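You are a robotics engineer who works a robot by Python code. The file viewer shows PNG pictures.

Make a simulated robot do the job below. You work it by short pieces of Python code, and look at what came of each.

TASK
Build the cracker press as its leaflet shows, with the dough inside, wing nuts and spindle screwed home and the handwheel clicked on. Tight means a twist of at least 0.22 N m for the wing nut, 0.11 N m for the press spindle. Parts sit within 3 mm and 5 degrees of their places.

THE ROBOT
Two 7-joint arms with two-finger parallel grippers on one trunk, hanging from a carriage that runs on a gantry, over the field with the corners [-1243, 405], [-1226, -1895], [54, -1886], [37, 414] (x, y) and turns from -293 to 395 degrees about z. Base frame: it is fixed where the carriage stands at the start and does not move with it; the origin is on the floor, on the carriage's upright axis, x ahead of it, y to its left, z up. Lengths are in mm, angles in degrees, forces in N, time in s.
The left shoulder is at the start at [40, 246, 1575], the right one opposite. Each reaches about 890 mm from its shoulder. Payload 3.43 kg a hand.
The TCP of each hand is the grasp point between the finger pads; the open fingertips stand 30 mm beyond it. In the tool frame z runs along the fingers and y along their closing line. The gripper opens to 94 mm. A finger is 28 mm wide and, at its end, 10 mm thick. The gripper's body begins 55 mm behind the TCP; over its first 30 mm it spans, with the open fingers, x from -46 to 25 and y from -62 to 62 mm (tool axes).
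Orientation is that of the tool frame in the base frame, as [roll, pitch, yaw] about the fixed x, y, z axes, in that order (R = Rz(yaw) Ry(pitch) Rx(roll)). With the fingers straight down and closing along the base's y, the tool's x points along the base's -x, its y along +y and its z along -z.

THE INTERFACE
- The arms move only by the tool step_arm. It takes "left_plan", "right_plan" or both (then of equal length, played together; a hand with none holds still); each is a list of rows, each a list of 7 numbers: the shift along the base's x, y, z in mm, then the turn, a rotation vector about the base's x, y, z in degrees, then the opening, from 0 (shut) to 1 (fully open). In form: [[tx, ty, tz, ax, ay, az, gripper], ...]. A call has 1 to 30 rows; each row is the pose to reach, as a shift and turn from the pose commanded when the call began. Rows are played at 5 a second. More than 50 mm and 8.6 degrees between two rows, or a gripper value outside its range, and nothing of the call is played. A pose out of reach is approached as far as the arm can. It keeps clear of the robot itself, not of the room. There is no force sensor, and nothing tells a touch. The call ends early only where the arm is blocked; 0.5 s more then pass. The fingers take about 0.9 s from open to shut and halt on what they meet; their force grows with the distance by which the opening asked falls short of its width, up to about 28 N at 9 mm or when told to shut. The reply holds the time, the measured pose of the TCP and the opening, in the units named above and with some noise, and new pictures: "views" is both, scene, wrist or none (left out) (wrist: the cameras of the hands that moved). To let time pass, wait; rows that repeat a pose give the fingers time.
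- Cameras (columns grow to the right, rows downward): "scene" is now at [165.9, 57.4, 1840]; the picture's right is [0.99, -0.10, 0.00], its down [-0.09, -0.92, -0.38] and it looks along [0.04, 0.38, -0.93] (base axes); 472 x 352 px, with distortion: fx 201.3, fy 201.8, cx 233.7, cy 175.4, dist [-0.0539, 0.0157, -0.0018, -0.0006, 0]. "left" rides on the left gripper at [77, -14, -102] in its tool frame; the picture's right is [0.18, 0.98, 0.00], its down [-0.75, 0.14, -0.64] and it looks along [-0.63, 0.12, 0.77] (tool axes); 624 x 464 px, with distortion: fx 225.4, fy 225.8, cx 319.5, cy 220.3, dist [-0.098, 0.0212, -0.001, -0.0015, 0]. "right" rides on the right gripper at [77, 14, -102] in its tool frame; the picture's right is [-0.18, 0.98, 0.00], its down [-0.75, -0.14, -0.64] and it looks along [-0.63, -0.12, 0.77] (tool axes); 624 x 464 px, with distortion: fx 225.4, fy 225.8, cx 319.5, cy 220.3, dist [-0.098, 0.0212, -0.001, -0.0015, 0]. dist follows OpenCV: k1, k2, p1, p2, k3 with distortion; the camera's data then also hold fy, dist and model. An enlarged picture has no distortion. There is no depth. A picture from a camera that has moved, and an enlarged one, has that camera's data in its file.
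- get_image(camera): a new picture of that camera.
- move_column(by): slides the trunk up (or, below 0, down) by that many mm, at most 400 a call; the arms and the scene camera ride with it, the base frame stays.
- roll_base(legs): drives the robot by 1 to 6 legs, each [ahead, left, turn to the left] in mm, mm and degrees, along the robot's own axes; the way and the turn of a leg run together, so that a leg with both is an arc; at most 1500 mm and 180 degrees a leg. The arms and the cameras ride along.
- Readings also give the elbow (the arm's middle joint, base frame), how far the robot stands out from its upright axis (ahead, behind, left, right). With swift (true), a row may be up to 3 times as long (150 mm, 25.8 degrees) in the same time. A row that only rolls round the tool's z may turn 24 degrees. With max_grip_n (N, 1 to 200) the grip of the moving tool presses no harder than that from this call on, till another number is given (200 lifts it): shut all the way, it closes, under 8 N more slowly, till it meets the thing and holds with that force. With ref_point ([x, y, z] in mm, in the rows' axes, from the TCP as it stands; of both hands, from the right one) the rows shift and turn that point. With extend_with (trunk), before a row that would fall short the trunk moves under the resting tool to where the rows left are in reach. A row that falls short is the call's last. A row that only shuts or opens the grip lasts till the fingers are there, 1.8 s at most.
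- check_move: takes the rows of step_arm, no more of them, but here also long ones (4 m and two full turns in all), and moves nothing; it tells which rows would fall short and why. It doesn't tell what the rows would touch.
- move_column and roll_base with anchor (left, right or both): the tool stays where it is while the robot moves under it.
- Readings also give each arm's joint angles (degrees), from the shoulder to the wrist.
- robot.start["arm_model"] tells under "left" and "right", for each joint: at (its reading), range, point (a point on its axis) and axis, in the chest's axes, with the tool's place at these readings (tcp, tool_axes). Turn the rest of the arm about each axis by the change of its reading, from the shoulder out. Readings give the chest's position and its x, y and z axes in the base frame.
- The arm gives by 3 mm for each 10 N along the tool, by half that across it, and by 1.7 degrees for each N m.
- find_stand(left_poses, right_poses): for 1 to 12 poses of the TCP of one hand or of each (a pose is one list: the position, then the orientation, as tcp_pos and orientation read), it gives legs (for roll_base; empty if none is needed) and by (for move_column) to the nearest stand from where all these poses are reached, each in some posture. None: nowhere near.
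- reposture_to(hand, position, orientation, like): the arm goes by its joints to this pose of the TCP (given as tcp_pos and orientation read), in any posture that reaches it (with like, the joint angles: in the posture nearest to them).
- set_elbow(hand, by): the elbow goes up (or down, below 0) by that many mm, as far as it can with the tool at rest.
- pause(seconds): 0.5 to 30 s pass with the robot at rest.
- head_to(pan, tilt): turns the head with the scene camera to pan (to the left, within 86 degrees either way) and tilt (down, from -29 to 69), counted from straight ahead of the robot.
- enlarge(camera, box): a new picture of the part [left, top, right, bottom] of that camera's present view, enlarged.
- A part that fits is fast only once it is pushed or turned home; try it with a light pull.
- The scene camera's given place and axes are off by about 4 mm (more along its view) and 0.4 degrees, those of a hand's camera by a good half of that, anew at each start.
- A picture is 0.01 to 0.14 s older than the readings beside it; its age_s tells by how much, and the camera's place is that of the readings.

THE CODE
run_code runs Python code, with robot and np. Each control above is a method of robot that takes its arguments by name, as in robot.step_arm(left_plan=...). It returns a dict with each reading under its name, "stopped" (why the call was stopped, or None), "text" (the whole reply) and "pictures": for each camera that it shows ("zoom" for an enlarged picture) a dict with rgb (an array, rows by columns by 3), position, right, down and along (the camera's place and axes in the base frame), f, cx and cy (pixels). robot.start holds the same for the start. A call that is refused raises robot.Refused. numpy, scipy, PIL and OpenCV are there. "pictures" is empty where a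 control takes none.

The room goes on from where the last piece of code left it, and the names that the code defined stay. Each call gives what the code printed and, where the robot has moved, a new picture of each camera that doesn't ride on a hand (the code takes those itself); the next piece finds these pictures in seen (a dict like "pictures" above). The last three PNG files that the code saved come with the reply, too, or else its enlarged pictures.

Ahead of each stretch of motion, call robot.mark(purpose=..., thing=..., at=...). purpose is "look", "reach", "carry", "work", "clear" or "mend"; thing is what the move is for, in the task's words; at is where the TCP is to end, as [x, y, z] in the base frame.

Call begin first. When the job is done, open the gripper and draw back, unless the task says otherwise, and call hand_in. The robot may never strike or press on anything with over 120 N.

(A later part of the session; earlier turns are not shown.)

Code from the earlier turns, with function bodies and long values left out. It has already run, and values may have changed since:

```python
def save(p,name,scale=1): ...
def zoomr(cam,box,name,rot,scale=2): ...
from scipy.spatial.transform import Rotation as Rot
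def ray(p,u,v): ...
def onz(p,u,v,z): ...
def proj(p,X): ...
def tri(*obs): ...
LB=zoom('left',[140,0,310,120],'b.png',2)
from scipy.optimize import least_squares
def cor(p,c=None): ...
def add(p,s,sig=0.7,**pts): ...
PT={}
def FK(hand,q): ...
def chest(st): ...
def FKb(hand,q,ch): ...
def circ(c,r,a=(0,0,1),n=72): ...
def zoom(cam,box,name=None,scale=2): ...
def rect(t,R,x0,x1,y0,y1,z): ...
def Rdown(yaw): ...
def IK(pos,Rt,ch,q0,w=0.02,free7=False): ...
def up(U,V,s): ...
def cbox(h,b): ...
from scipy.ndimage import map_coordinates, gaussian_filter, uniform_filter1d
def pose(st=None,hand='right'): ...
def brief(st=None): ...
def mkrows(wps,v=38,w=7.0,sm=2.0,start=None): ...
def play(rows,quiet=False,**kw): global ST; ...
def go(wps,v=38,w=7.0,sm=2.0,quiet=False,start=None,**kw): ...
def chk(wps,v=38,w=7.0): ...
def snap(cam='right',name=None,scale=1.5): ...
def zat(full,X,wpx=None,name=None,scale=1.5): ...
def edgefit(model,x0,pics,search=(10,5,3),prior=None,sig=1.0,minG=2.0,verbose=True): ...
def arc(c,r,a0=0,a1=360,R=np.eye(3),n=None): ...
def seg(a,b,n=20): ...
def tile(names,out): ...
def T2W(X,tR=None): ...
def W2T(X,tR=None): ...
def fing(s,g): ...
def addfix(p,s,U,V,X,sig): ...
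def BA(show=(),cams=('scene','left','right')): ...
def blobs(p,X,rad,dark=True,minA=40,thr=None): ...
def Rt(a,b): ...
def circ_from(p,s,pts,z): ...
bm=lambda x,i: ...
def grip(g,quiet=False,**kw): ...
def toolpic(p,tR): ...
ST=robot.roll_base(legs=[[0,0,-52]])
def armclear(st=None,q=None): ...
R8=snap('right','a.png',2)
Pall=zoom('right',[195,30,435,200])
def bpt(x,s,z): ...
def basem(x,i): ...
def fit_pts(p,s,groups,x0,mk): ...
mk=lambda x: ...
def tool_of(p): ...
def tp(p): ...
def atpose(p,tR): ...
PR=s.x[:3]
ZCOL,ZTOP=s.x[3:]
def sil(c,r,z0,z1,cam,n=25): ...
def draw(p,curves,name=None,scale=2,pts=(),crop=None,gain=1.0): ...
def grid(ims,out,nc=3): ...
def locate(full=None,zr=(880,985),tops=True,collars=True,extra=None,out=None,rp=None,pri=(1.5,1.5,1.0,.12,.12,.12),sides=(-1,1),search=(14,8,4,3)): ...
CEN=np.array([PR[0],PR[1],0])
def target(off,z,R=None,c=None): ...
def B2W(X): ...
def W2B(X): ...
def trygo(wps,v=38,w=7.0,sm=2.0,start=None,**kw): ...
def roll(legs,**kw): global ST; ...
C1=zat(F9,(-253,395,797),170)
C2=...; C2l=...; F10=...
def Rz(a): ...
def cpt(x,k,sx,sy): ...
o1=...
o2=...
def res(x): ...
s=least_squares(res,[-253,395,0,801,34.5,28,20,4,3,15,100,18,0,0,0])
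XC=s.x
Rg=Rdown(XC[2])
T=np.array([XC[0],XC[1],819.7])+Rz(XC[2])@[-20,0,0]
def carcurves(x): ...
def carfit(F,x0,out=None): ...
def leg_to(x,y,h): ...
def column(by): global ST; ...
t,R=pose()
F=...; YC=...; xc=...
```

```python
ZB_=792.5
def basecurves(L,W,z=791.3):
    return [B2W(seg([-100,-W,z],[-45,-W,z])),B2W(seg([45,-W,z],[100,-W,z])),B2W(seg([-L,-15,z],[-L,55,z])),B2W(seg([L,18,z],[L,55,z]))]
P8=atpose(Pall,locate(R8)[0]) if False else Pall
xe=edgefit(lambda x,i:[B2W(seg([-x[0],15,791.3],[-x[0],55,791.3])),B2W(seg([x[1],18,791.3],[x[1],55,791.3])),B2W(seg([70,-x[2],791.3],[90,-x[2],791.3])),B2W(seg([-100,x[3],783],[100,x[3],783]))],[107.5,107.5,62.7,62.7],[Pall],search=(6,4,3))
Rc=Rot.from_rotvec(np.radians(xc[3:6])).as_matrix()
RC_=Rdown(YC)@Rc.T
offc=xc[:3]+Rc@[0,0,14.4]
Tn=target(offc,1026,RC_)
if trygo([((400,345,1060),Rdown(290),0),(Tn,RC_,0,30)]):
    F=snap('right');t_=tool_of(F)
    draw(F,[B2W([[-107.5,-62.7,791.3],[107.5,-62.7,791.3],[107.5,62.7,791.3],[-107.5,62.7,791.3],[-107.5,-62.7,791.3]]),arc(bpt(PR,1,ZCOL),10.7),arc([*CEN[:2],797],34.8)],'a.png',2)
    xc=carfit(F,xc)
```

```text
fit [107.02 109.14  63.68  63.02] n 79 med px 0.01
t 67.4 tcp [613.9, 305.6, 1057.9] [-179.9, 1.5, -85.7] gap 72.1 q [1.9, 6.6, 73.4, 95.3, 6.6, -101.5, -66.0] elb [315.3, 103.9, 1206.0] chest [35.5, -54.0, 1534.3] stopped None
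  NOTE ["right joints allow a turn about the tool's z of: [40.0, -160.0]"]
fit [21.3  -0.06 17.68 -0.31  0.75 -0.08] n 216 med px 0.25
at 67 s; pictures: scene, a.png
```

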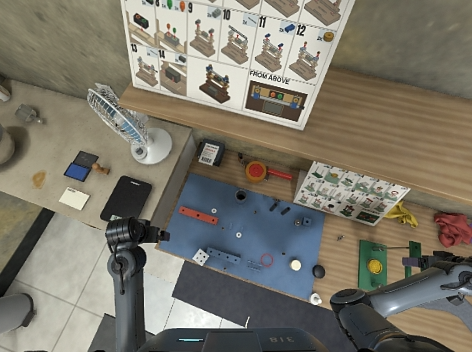

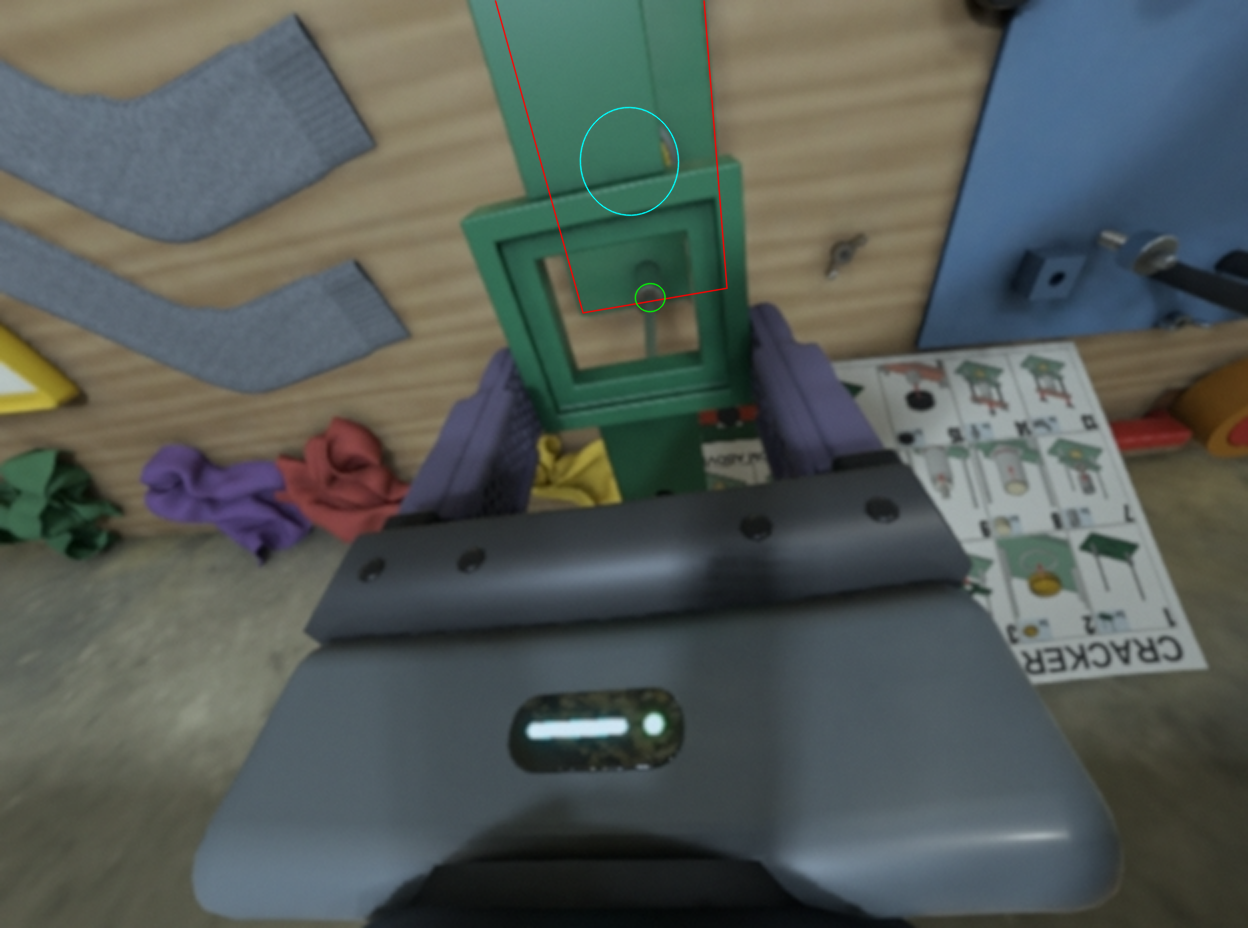

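```python
c0=cor(F)['position'];Wb,Lb=63.3,108.0
ex=[(bpt(PR,1,870),104,[arc(bpt(PR,1,ZCOL),10.7,n=40)]+sil(bpt(PR,1,0),4,870,925,c0,25)+[B2W(seg([Lb,-55,791.3],[Lb,-15,791.3])),B2W(seg([65,-Wb,791.3],[100,-Wb,791.3]))]),
    (B2W([-45,50,791])[0],120,[B2W(seg([-85,Wb,791.3],[-5,Wb,791.3],40))])]
tR,_=locate(F,zr=None,tops=False,collars=False,extra=ex,out='a.png',pri=(1.2,1.2,1.2,.2,.2,.2),search=(8,4,3))
def holes(tR,xc):
    Rc=Rot.from_rotvec(np.radians(xc[3:6])).as_matrix();return [W2B(T2W(xc[:3]+Rc@[s*80,0,14.4],tR))[0] for s in(1,-1)]
print('holes in press frame',holes(tR,xc),'raw',holes(tool_of(F),xc))
S=snap('scene');Z=zat(S,bpt(PR,0,1010),79)
Rc=Rot.from_rotvec(np.radians(xc[3:6])).as_matrix()
draw(Z,[arc(bpt(PR,-1,ZTOP),3),arc(bpt(PR,1,ZTOP),3),arc(T2W(xc[:3]+Rc@[80,0,4],tR),4.9),arc(T2W(xc[:3]+Rc@[-80,0,4],tR),4.9)],'b.png',2.2)
```

```text
fit [-0.17 -2.16 -4.99  0.24  0.05  0.03] n 169 med px 0.24
located tcp [ 614.21  304.33 1053.44] [-179.95    1.73  -85.58] | reading [613.9, 305.6, 1057.9] [-179.9, 1.5, -85.7]
holes in press frame [array([ -79.09,    1.06, 1019.37]), array([  80.88,    2.08, 1022.1 ])] raw [array([ -77.52,    0.66, 1024.46]), array([  82.47,    1.6 , 1026.51])]
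at 67 s; pictures: a.png, b.png
```

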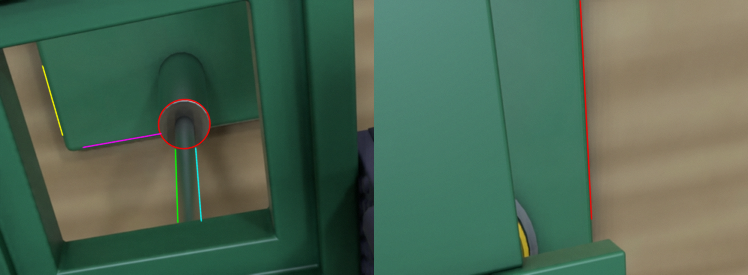

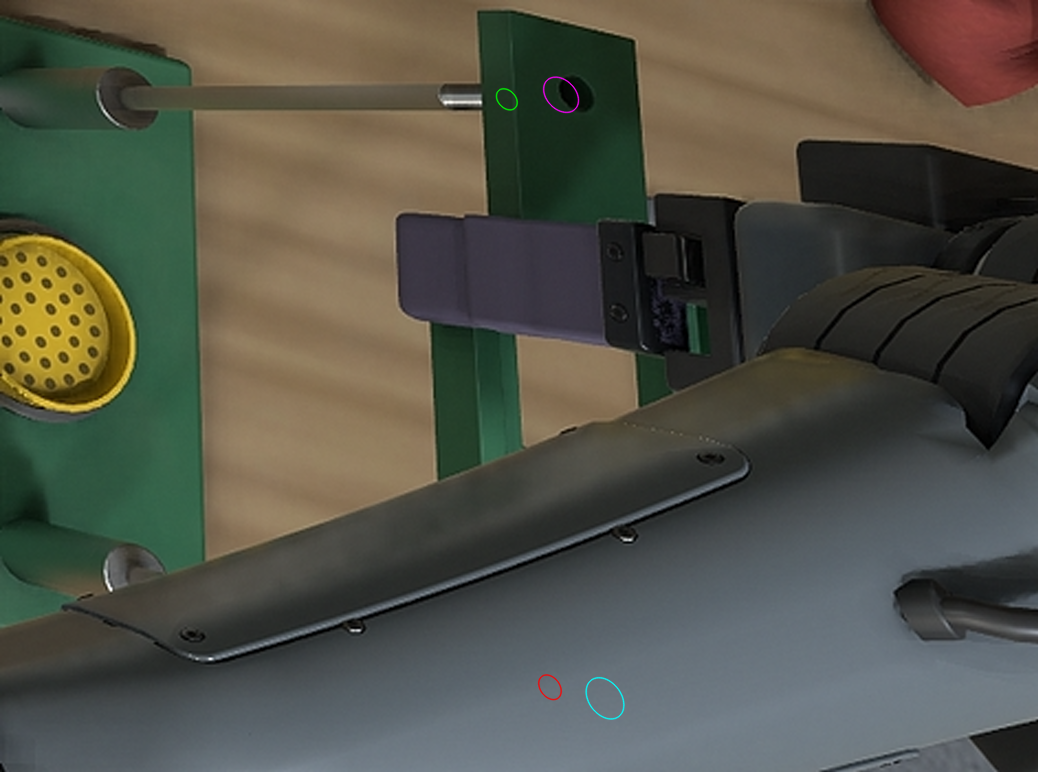

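```python
ex=[(bpt(PR,1,870),104,[arc(bpt(PR,1,ZCOL),10.7,n=40)]+sil(bpt(PR,1,0),4,870,925,c0,25))]
tR,_=locate(F,zr=None,tops=False,collars=False,extra=ex,pri=(1.2,1.2,.8,.2,.2,.2),search=(8,4,3))
print('holes',holes(tR,xc))
Pw=atpose(zat(F,B2W([-45,50,791])[0],120),tR)
print(edgefit(lambda x,i:[B2W(seg([-85,x[0],791.3],[-5,x[0],791.3],40))],[63.3],[Pw],search=(8,4,3)))
cs=cor(Z)['position']
xs=edgefit(lambda x,i:sil(B2W([80+x[0],0,0])[0],4,860,980,cs,30),[0.],[Z],search=(5,3))
xh=edgefit(lambda x,i:[arc(B2W([80+x[0],x[1],1037])[0],4.9)],[2,0],[Z],search=(5,3));print('hole-post u',xh[0]-xs[0])
```

```text
fit [-0.06 -0.   -0.13 -0.43  0.1   0.  ] n 92 med px 0.47
located tcp [ 614.27  305.31 1057.36] [179.94   1.06 -85.61] | reading [613.9, 305.6, 1057.9] [-179.9, 1.5, -85.7]
holes [array([ -78.51,    1.03, 1024.46]), array([  81.48,    1.98, 1025.33])]
fit [64.3] n 40 med px 0.02
[64.3]
fit [0.88] n 60 med px 0.19
fit [1.02 1.44] n 60 med px 0.24
hole-post u 0.14188649403112497
at 67 s; pictures: 170_zoom.png, 171_zoom.png
```

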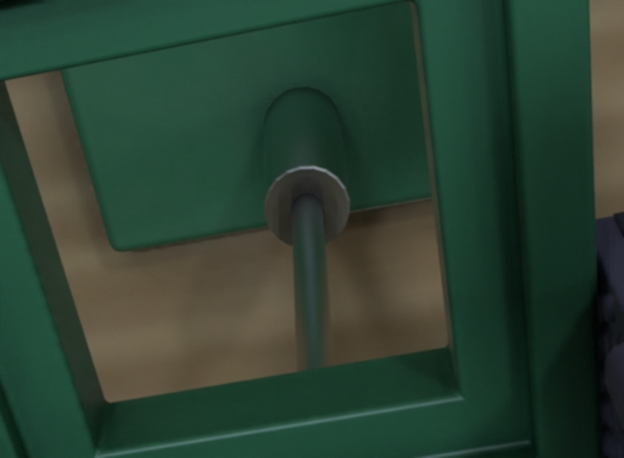

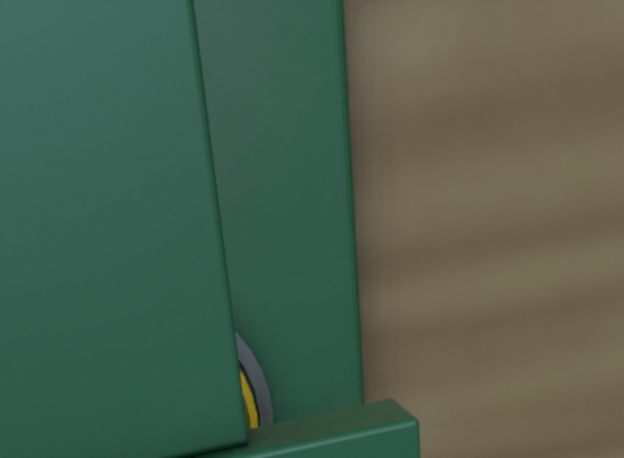

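```python
def edgefit(model,x0,pics,search=(10,5,3),prior=None,sig=1.0,minG=2.0,verbose=True):
    x=np.array(x0,float);Q=[cor(p) for p in pics]
    IM=[gaussian_filter(np.asarray(p['rgb'],float),(sig,sig,0)) for p in pics]
    for s in search:
        M=[]
        for i,(q,im) in enumerate(zip(Q,IM)):
            for j,c in enumerate(model(x,i)):
                uv=proj(q,c);tg=np.gradient(uv,axis=0);nr=np.stack([-tg[:,1],tg[:,0]],1);nr/=np.linalg.norm(nr,axis=1,keepdims=True)+1e-9
                ds=np.arange(-s,s+.01,.25);S=uv[:,None,:]+nr[:,None,:]*ds[None,:,None]
                val=np.stack([map_coordinates(im[...,k],[S[...,1],S[...,0]],order=1,mode='nearest') for k in range(3)],-1)
                val=gaussian_filter(val,(0,2,0),mode='nearest')
                g=np.linalg.norm(np.gradient(val,axis=1),axis=2)*4
                k=(g*np.exp(-.5*(ds/(1.6*s))**2)).argmax(1)
                gk=g[np.arange(len(k)),k]
                ok=(gk>minG)&(k>1)&(k<len(ds)-2)&(uv[:,0]>3)&(uv[:,1]>3)&(uv[:,0]<im.shape[1]-4)&(uv[:,1]<im.shape[0]-4)
                M.append((i,j,ok,(uv+nr*ds[k][:,None])[ok],nr[ok]))
        def dres(y):
            cs=[model(y,i) for i in range(len(Q))]
            return np.concatenate([((proj(Q[i],cs[i][j])[ok]-e)*nr).sum(1) for i,j,ok,e,nr in M])
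        for sc in (s,s/2.,max(s/4.,.8),max(s/6.,.8)):
            wt=1/np.sqrt(1+(dres(x)/sc)**2)
            f=lambda y:np.concatenate([dres(y)*wt]+([(y-np.array(x0,float))/np.array(prior,float)] if prior is not None else []))
            x=least_squares(f,x,max_nfev=4,x_scale=1.0,diff_step=None).x if np.abs(x).max()>1e-3 else least_squares(lambda y:f(y-1),x+1,max_nfev=6).x-1
    d=dres(x)
    if verbose: print('fit',x.round(2),'n',len(d),'med px',np.median(np.abs(d)).round(2))
    return x
tR,_=locate(F,zr=None,tops=False,collars=False,extra=ex,pri=(1.2,1.2,.8,.15,.15,.15),search=(8,4,3))
xc=carfit(F,xc);hs=holes(tR,xc);print('holes',hs)
```

```text
fit [-0.24 -1.52 -0.41 -0.16  0.06  0.01] n 86 med px 0.49
located tcp [ 614.15  304.27 1057.46] [-179.99    1.33  -85.61] | reading [613.9, 305.6, 1057.9] [-179.9, 1.5, -85.7]
fit [21.32 -0.04 17.68 -0.18  0.75 -0.08] n 210 med px 0.26
holes [array([ -79.41,    1.16, 1024.08]), array([  80.58,    2.14, 1025.7 ])]
at 67 s; pictures: 172_zoom.png, 173_zoom.png
```

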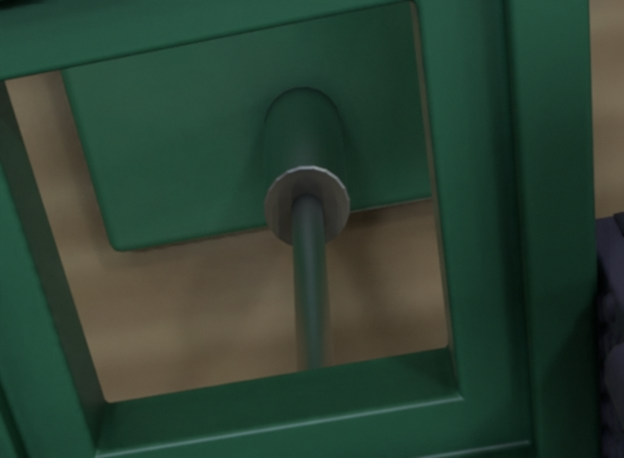

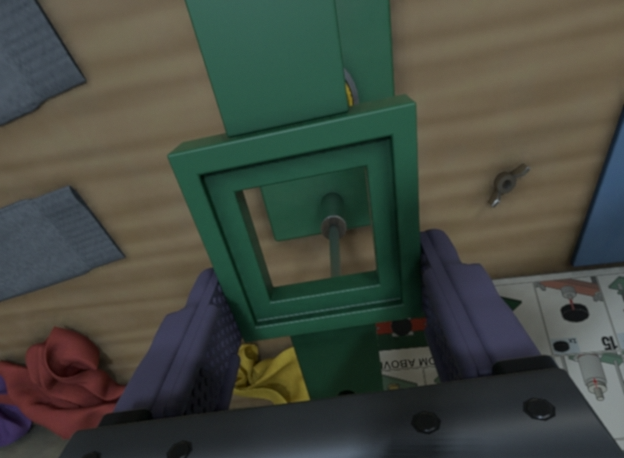

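```python
Rc=Rot.from_rotvec(np.radians(xc[3:6])).as_matrix();RC_=Rdown(YC)@Rc.T;offc=xc[:3]+Rc@[0,0,14.4]
go([(target(offc,1017,RC_),RC_,0,6),(target(offc,1003,RC_),RC_,0,4)],sm=1.5,start=tR)
F=snap('right');tR,_=locate(F,zr=None,tops=False,collars=False,extra=[(bpt(PR,1,870),104,[arc(bpt(PR,1,ZCOL),10.7,n=40)]+sil(bpt(PR,1,0),4,870,915,cor(F)['position'],25))],pri=(1.2,1.2,.8,.15,.15,.15),search=(8,4,3))
xc=carfit(F,xc);hs=holes(tR,xc);print('holes',hs)
S=snap('scene');Z=zat(S,bpt(PR,0,1000),79,'b.png',2)
```

```text
t 69.7 tcp [617.6, 306.0, 1035.4] [-179.9, 0.7, -85.8] gap 72.1 q [1.7, 6.9, 73.1, 91.5, 6.5, -98.1, -65.4] elb [318.8, 101.4, 1203.8] chest [35.4, -54.0, 1534.3] stopped None
  NOTE ["right joints allow a turn about the tool's z of: [290.0, -170.0]"]
fit [ 0.05 -0.5  -0.27 -0.07 -0.   -0.  ] n 69 med px 0.72
located tcp [ 616.64  303.26 1035.55] [-179.9     0.69  -85.85] | reading [617.6, 306.0, 1035.4] [-179.9, 0.7, -85.8]
fit [21.37 -0.01 17.6  -0.03  0.83 -0.04] n 210 med px 0.25
holes [array([ -81.03,   -0.81, 1003.48]), array([  78.97,   -0.64, 1003.09])]
at 70 s; pictures: scene, b.png
```

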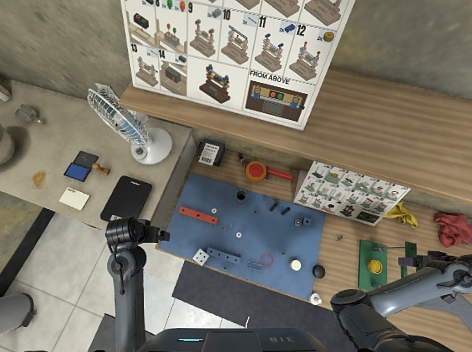

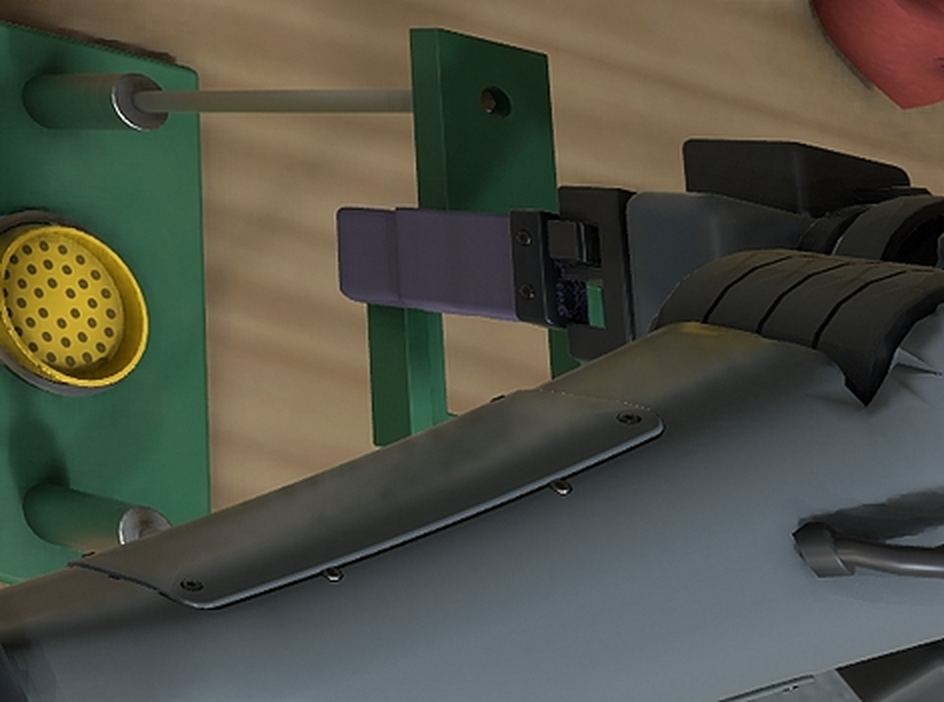

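```python
def lean(a): return Rot.from_rotvec(-np.radians(a)*np.array([np.cos(np.radians(PR[2])),np.sin(np.radians(PR[2])),0])).as_matrix()
offm=xc[:3]+Rc@[0,0,9.4]
cc=T2W(offm,tR);cc=(cc+np.array([*CEN[:2],0]))/2
RL=lean(2.8)@RC_
go([(target(offm,985,RC_,cc),RC_,0,14),(target(offm,905,RL,cc),RL,0,20)],start=tR)
F=snap('right','a.png',1.3)
tR,_=locate(F,zr=None,tops=False,collars=False,extra=[(bpt(PR,1,860),104,[arc(bpt(PR,1,ZCOL),10.7,n=40)])],pri=(1.2,1.2,.8,.15,.15,.15),search=(8,4,3))
xc=carfit(F,xc);hs=holes(tR,xc);print('holes',hs);print('post top in tool',W2T(bpt(PR,-1,ZTOP),tR),W2T(bpt(PR,1,ZTOP),tR))
armclear()
S=snap('scene');Z=zat(S,bpt(PR,0,960),110,'b.png',2)
```

```text
t 71.7 tcp [614.9, 304.4, 933.1] [-177.0, 0.5, -86.2] gap 72.1 q [2.0, 6.6, 72.7, 75.4, 5.7, -79.5, -64.0] elb [316.8, 102.0, 1200.5] chest [35.1, -53.9, 1534.3] stopped None
  NOTE ["right joints allow a turn about the tool's z of: [360.0, -260.0]"]
fit [ 0.06  0.16  0.02  0.01 -0.   -0.  ] n 21 med px 1.52
located tcp [615.34 304.44 934.2 ] [-177.18    0.59  -86.05] | reading [614.9, 304.4, 933.1] [-177.0, 0.5, -86.2]
fit [21.74  0.02 19.08  0.17 -3.55  0.13] n 210 med px 0.26
holes [array([-78.86,  -0.88, 894.78]), array([ 80.72,  -1.23, 906.36])]
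post top in tool [100.62  -4.7  -77.84] [-59.37  -4.14 -76.2 ]
{'pNfore': 118, 'pNj5': 106, 'pNj6': 94, 'pNflange': 68, 'pFfore': 131, 'pFj5': 120, 'pFj6': 76, 'pFflange': 31}
at 72 s; pictures: scene, a.png, b.png
```

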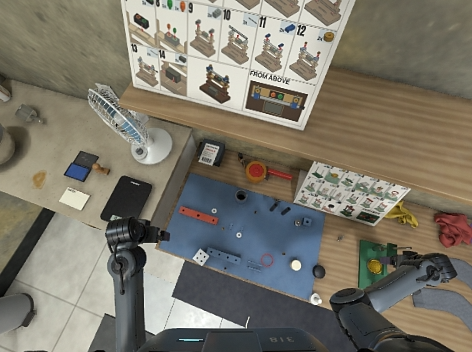

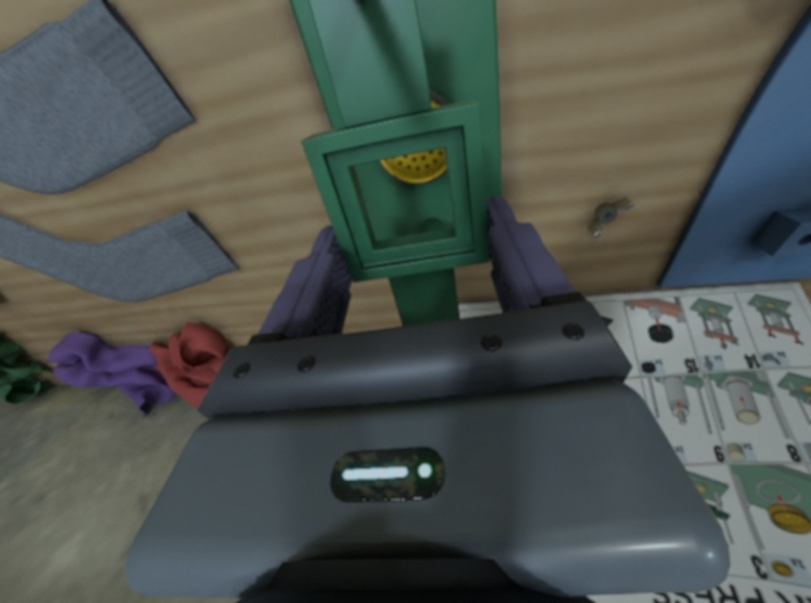

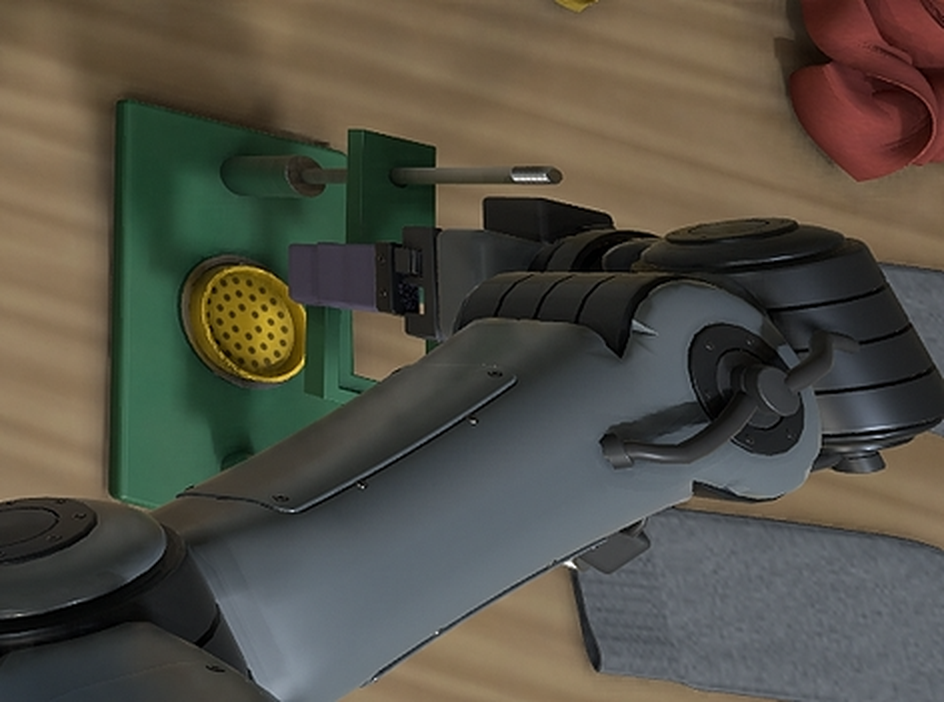

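```python
Rc=Rot.from_rotvec(np.radians(xc[3:6])).as_matrix();offm=xc[:3]+Rc@[0,0,9.4]
print(T2W(offm,tR))
go([(target(offm,885,tR[1]),None,0,12),(target(offm,862,tR[1]),None,0,12),(target(offm,853,tR[1]),None,0,5)],start=tR)
F=snap('right');tR=tool_of(F)
xc=carfit(F,xc);xc=carfit(F,xc,'a.png');hs=holes(tR,xc);print('holes',hs)
S=snap('scene');Z=zat(S,bpt(PR,0,920),110,'b.png',2)
```

```text
[618.19 283.73 905.55]
t 73.5 tcp [615.2, 305.1, 881.4] [-177.2, 0.0, -85.8] gap 72.2 q [3.1, 9.6, 72.6, 62.9, 4.8, -70.6, -63.2] elb [326.7, 110.4, 1207.8] chest [35.4, -53.7, 1534.4] stopped None
  NOTE ["right joints allow a turn about the tool's z of: [350.0, -260.0]"]
fit [21.32 -0.   17.82  0.42 -0.11  0.26] n 210 med px 0.24
fit [21.32 -0.01 17.8   0.4  -0.03  0.27] n 210 med px 0.26
holes [array([-79.63,  -0.17, 850.82]), array([ 80.37,  -1.08, 850.68])]
at 74 s; pictures: scene, a.png, b.png
```

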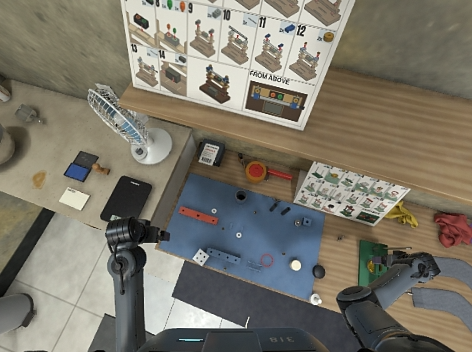

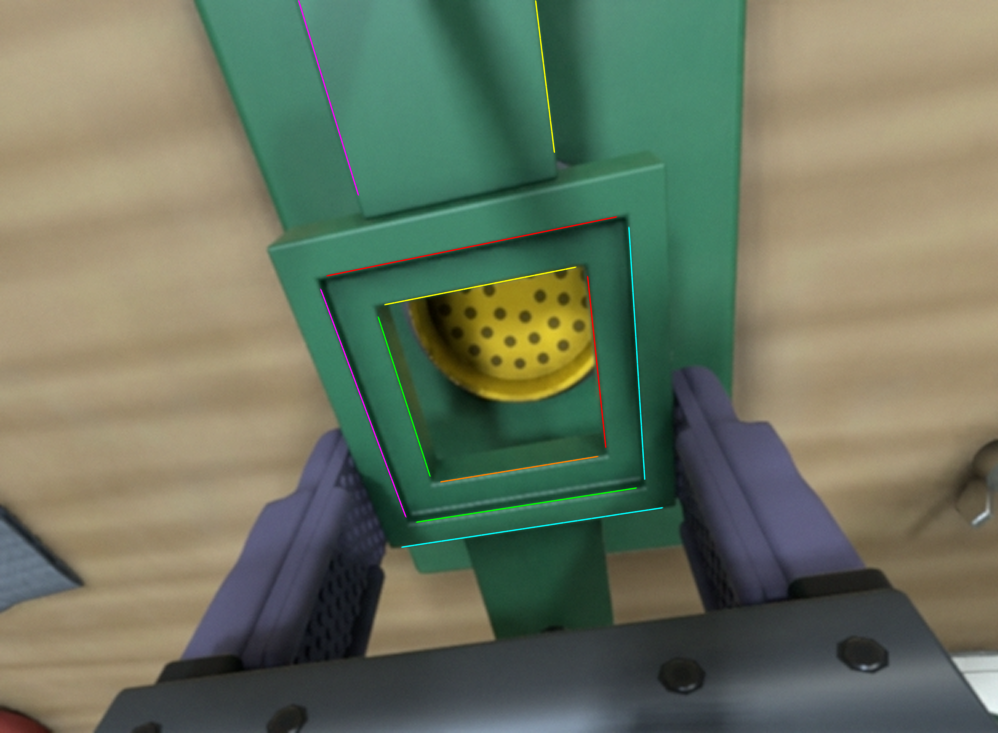

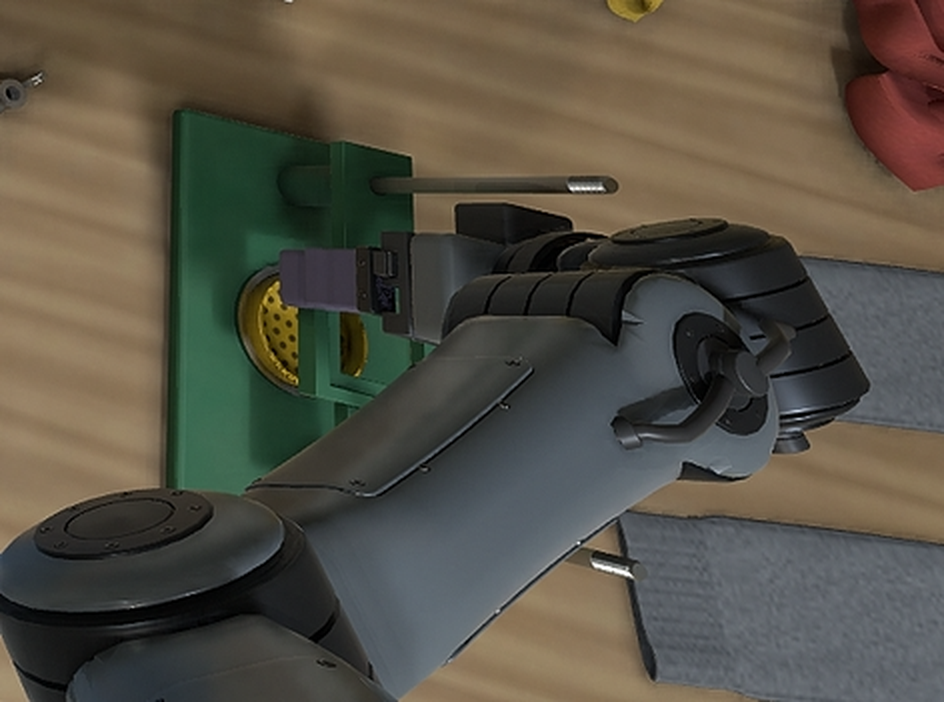

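```python
play([[0,0,-1.5,0,0,0,0],[0,0,-2.5,0,0,0,0]],quiet=True)
robot.mark(purpose='clear',thing='die carrier',at=[560,300,915])
play([[0,0,0,0,0,0,0.93],[0,0,0,0,0,0,0.93]],quiet=True)
t,R=pose()
go([(t+[-1,0,32],None,0.93,16),(t+[-60,-4,45],None,0.93,25)],sm=1.5)
F=snap('right','a.png',1.3)
S=snap('scene');Z=zat(S,bpt(PR,0,880),110,'b.png',2)
```

```text
t 77.5 tcp [555.3, 299.1, 924.1] [-176.8, 0.5, -86.1] gap 86.9 q [-0.2, -1.9, 67.7, 83.5, 10.3, -78.6, -63.2] elb [268.3, 76.3, 1197.9] chest [35.7, -53.9, 1534.2] stopped None
  NOTE ["right joints allow a turn about the tool's z of: [360.0, -260.0]"]
at 78 s; pictures: scene, a.png, b.png
```

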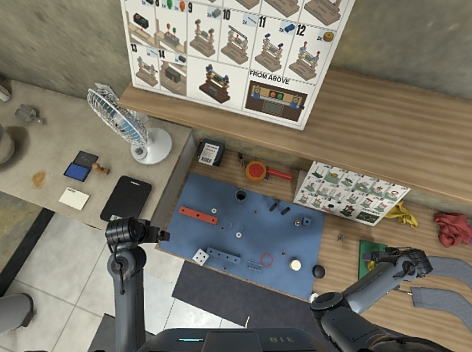

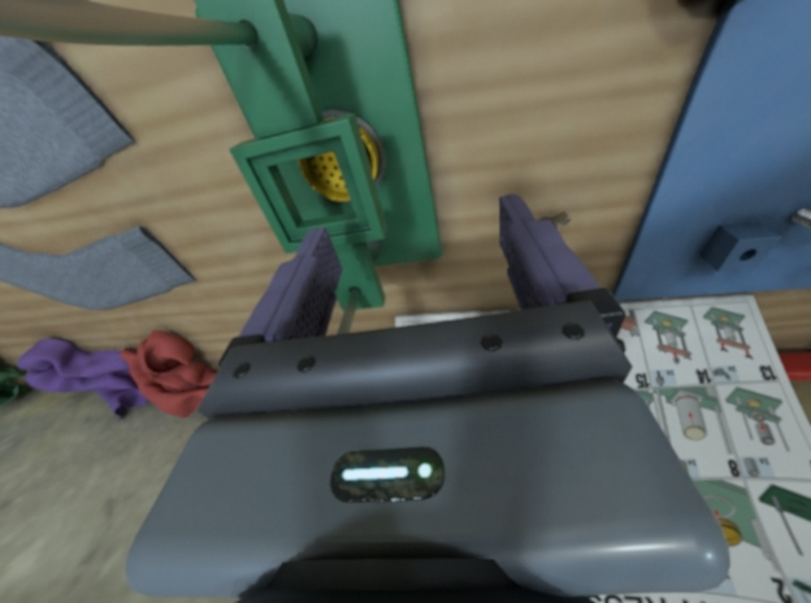

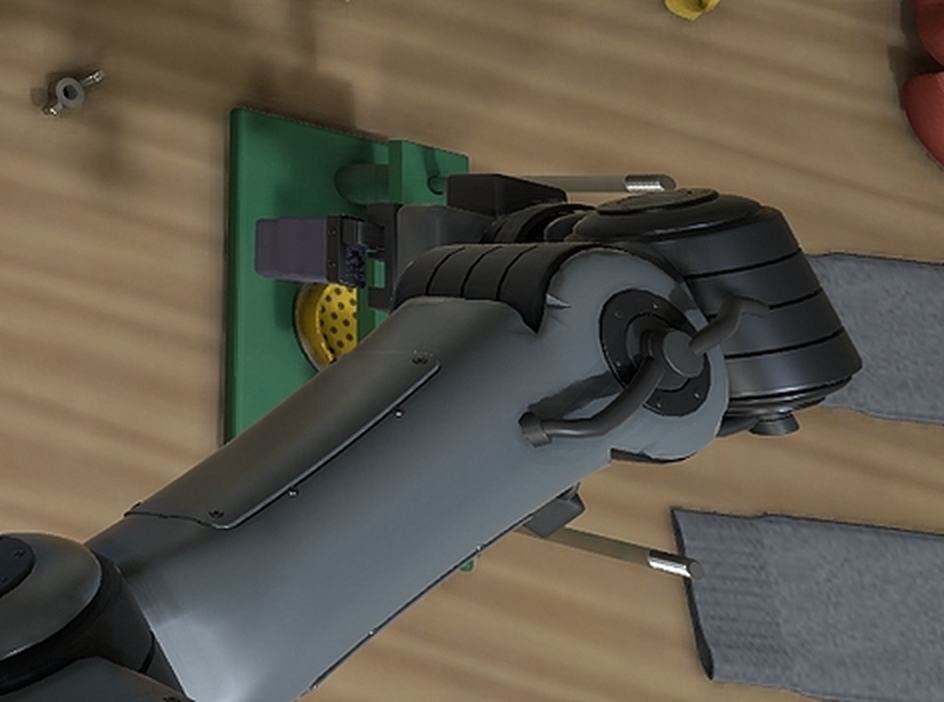

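```python
Cs=zat(F,[*CEN[:2],860],260)
def chestxyh():
    c,C=chest(ST);return c[0],c[1],np.degrees(np.arctan2(C[1,0],C[0,0]))
def pre(p,yaw,stand):
    """pose to take now so that after rolling to stand the hand is at p,yaw"""
    x0,y0,h0=chestxyh();d=stand[2]-h0
    return Rz(-d)@(np.array(p,float)-[stand[0],stand[1],0])+[x0,y0,0],yaw-d
print(chestxyh())
for stand in ((33,-125,135),(33,-125,145)):
    p,yw=pre((-168,78,930),252.4,stand);print(p,yw)
    chk([((470,290,935),Rdown(268),.85),(p,Rdown(yw),.8),(p-[0,0,115],None,.8)])
    p,yw=pre((-44,68,930),252.4,stand)
    chk([((470,290,935),Rdown(268),.85),(p,Rdown(yw),.8),(p-[0,0,90],None,.8)])
```

```text
(np.float64(35.7), np.float64(-53.9), np.float64(108.41501859652908))
[-53.2  217.59 930.  ] 225.8150185965291
22 every row is in reach
19 every row is in reach
[ -4.71 228.9  930.  ] 215.8150185965291
20 every row is in reach
18 every row is in reach
at 78 s; pictures: scene, 202_zoom.png
```

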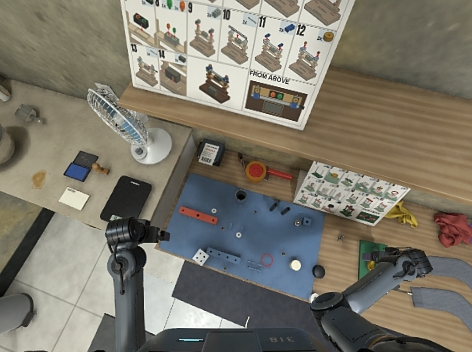

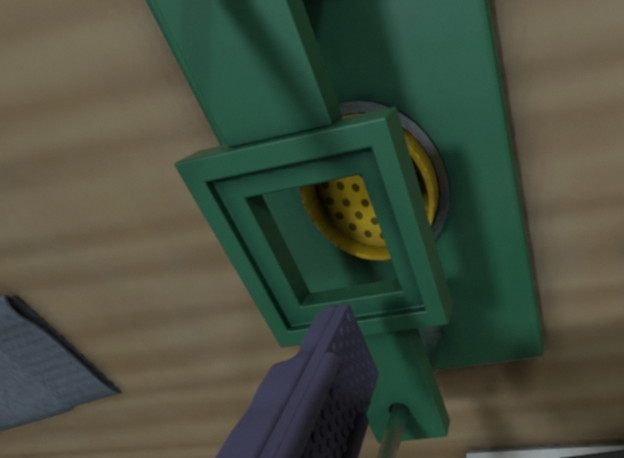

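```python
def chk_at(stand,seq):
    w=[((500,290,950),Rdown(268),.85)]
    for p,y in seq:
        q,yw=pre(p,y,stand);w.append((q,Rdown(yw),.8))
    rows=mkrows(w);rc=[rows[int(i)] for i in np.linspace(1,len(rows)-1,min(30,len(rows)-1))]
    print(robot.check_move(right_plan=rc)['text'][:260])
for stand in ((33,-105,133),):
    print('die',end=' ');chk_at(stand,[((250,250,940),240),((-168,78,930),252),((-168,78,815),252)])
    print('n2',end=' ');chk_at(stand,[((250,250,940),240),((-44,68,930),252),((-44,68,840),252)])
    print('press',end=' ');chk_at(stand,[((450,270,940),200),((617,283,940),184),((617,283,885),184),((617,283,1010),184)])
    print('barrel',end=' ');chk_at(stand,[((250,250,940),240),((-75,410,940),270),((-75,410,850),270)])
    print('bar',end=' ');chk_at(stand,[((250,250,940),260),((-252,256,930),360),((-252,256,820),360)])
    print('plunger',end=' ');chk_at(stand,[((450,270,940),200),((382,68,930),184),((382,68,840),184)])
```

```text
die right hand would fall short: row 13, 14, 15, 16, 17, 18, 19, 20, 21, 22, 23, 24, 25, 26 (row 13: joint 2, 3 at its end (1 is at the shoulder); short by 32.0 mm and 1.0 degrees; another posture of the arm reaches the last pose; with extend_with the robot looks 
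n2 every row is in reach
press every row is in reach
barrel every row is in reach
bar right hand would fall short: row 11, 12, 13, 14, 15, 16, 17, 18, 19, 20, 21, 22, 23, 24, 25 (row 11: joint 2, 3 at its end (1 is at the shoulder); short by 23.0 mm and 4.0 degrees; the last pose is in reach with the trunk moved by -100.0 mm; with extend_with t
plunger every row is in reach
at 78 s; pictures: scene
```

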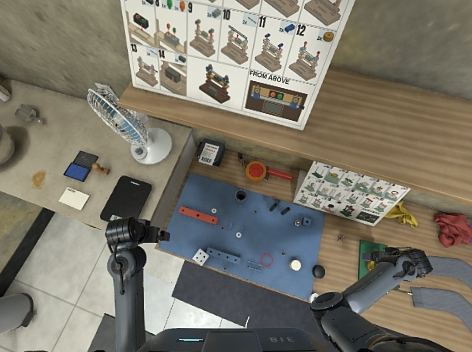

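```python
stand=(33,-120,135)
p,yw=pre((-168,78,925),252.4,stand)
robot.mark(purpose='reach',thing='die plate (leaflet step 4)',at=[-168,78,818])
if trygo([((470,290,935),Rdown(268),.85),(p,Rdown(yw),.8)]):
    roll([leg_to(*stand)])
    F11=snap('right','a.png',1.3);D1=zat(F11,(-168,78,797),150,'b.png',1.6)
```

```text
t 83.1 tcp [-56.3, 214.6, 925.2] [-179.9, 0.4, -133.9] gap 75.7 q [-5.6, 1.3, -47.4, 86.9, 25.1, -81.6, 84.9] elb [246.4, 47.4, 1195.4] chest [35.7, -53.9, 1534.5] stopped None
  NOTE ["right joints allow a turn about the tool's z of: [70.0, -360.0]"]
t 85.1 tcp [-162.9, 84.5, 925.1] [-179.9, 0.4, -108.1] gap 75.7 q [-5.7, 1.4, -47.3, 87.0, 25.2, -81.5, 85.0] elb [184.0, 68.1, 1196.4] chest [37.9, -115.4, 1534.3] stopped None
[36.3, -115.2, 134.7] left tcp [-353.2, -130.7, 1067.5]
at 85 s; pictures: scene, a.png, b.png
```

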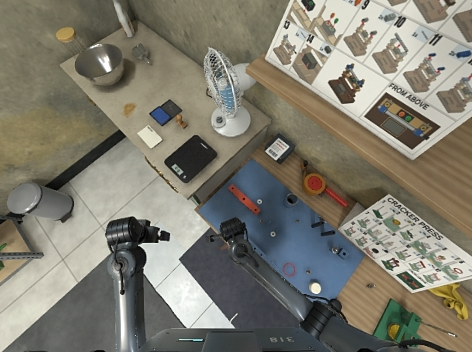

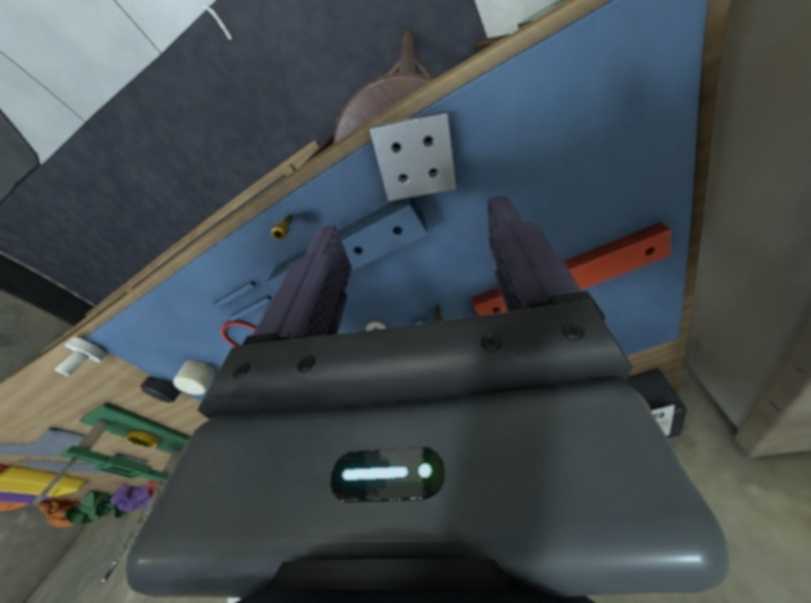

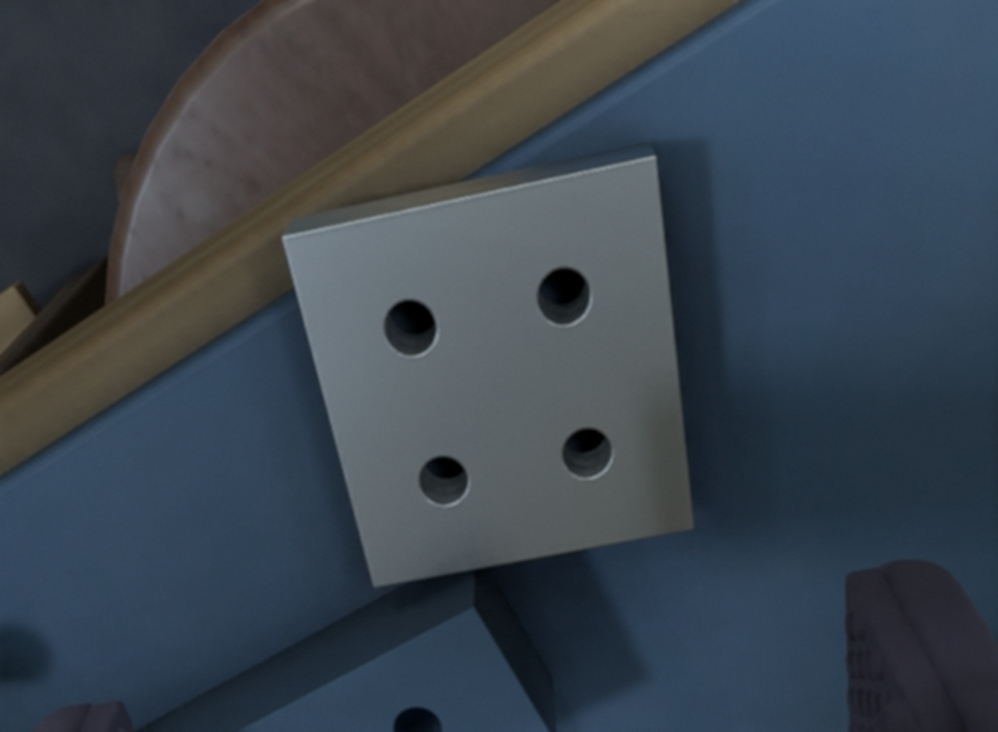

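```python
def dpt(x,k,sx,sy):
    loc={'c':(x[4]*sx,x[4]*sy,0),'b':(x[4]*sx,x[4]*sy,-x[6]),'h':(x[5]*sx,x[5]*sy,0)}[k];return np.array([x[0],x[1],x[3]])+Rz(x[2])@np.array(loc)
o1=[('c',1,-1,283,236),('c',-1,-1,656,156),('c',-1,1,694,528),('c',1,1,373,587),('h',1,-1,412,328),('h',-1,-1,565,296),('h',1,1,444,481),('h',-1,1,587,453),('b',1,-1,289,220),('b',-1,-1,651,144)]
o2=[('h',1,-1,901,303),('h',-1,-1,1007,374),('h',1,1,865,429),('h',-1,1,968,494),('c',1,-1,853,163),('c',-1,-1,1105,339),('c',-1,1,1008,607),('c',1,1,775,464)]
def res(x):
    return np.concatenate([proj(cor(D1),dpt(x,k,a,b))[0]-up(U,V,1.6) for k,a,b,U,V in o1]+[proj(cor(LB),dpt(x,k,a,b)+x[7:10])[0]-up(U,V,2) for k,a,b,U,V in o2]+[x[7:10]/1.2])
s=least_squares(res,[-168,78,-17.6,797,28,12,10,0,0,0]);print(s.x,np.abs(s.fun).max());XD=s.x
N2a=zat(F11,PT['n2']-[0,0,17],104,'a.png',1.5)
Rg=Rdown(XD[2]-90)
if trygo([((XD[0],XD[1],850),Rg,.78)],v=25,start=tool_of(F11)):
    F12=snap('right');D2=zat(F12,(XD[0],XD[1],797),170,'b.png',1.5);N2b=zat(F12,PT['n2']-[0,0,17],104,'c.png',1.5)
```

```text
[-168.18   77.97  -18.    801.17   27.66   11.9     9.73   -1.21   -0.02   -0.29] 1.0044733741833614
t 87.4 tcp [-166.3, 77.6, 847.7] [-180.0, -0.2, -108.0] gap 74.1 q [-5.3, -5.6, -40.6, 69.0, 20.1, -67.3, 84.4] elb [150.5, 46.5, 1200.4] chest [38.0, -115.5, 1534.3] stopped None
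  NOTE ["right joints allow a turn about the tool's z of: [20.0, -360.0]"]
at 87 s; pictures: scene, a.png, b.png, c.png
```

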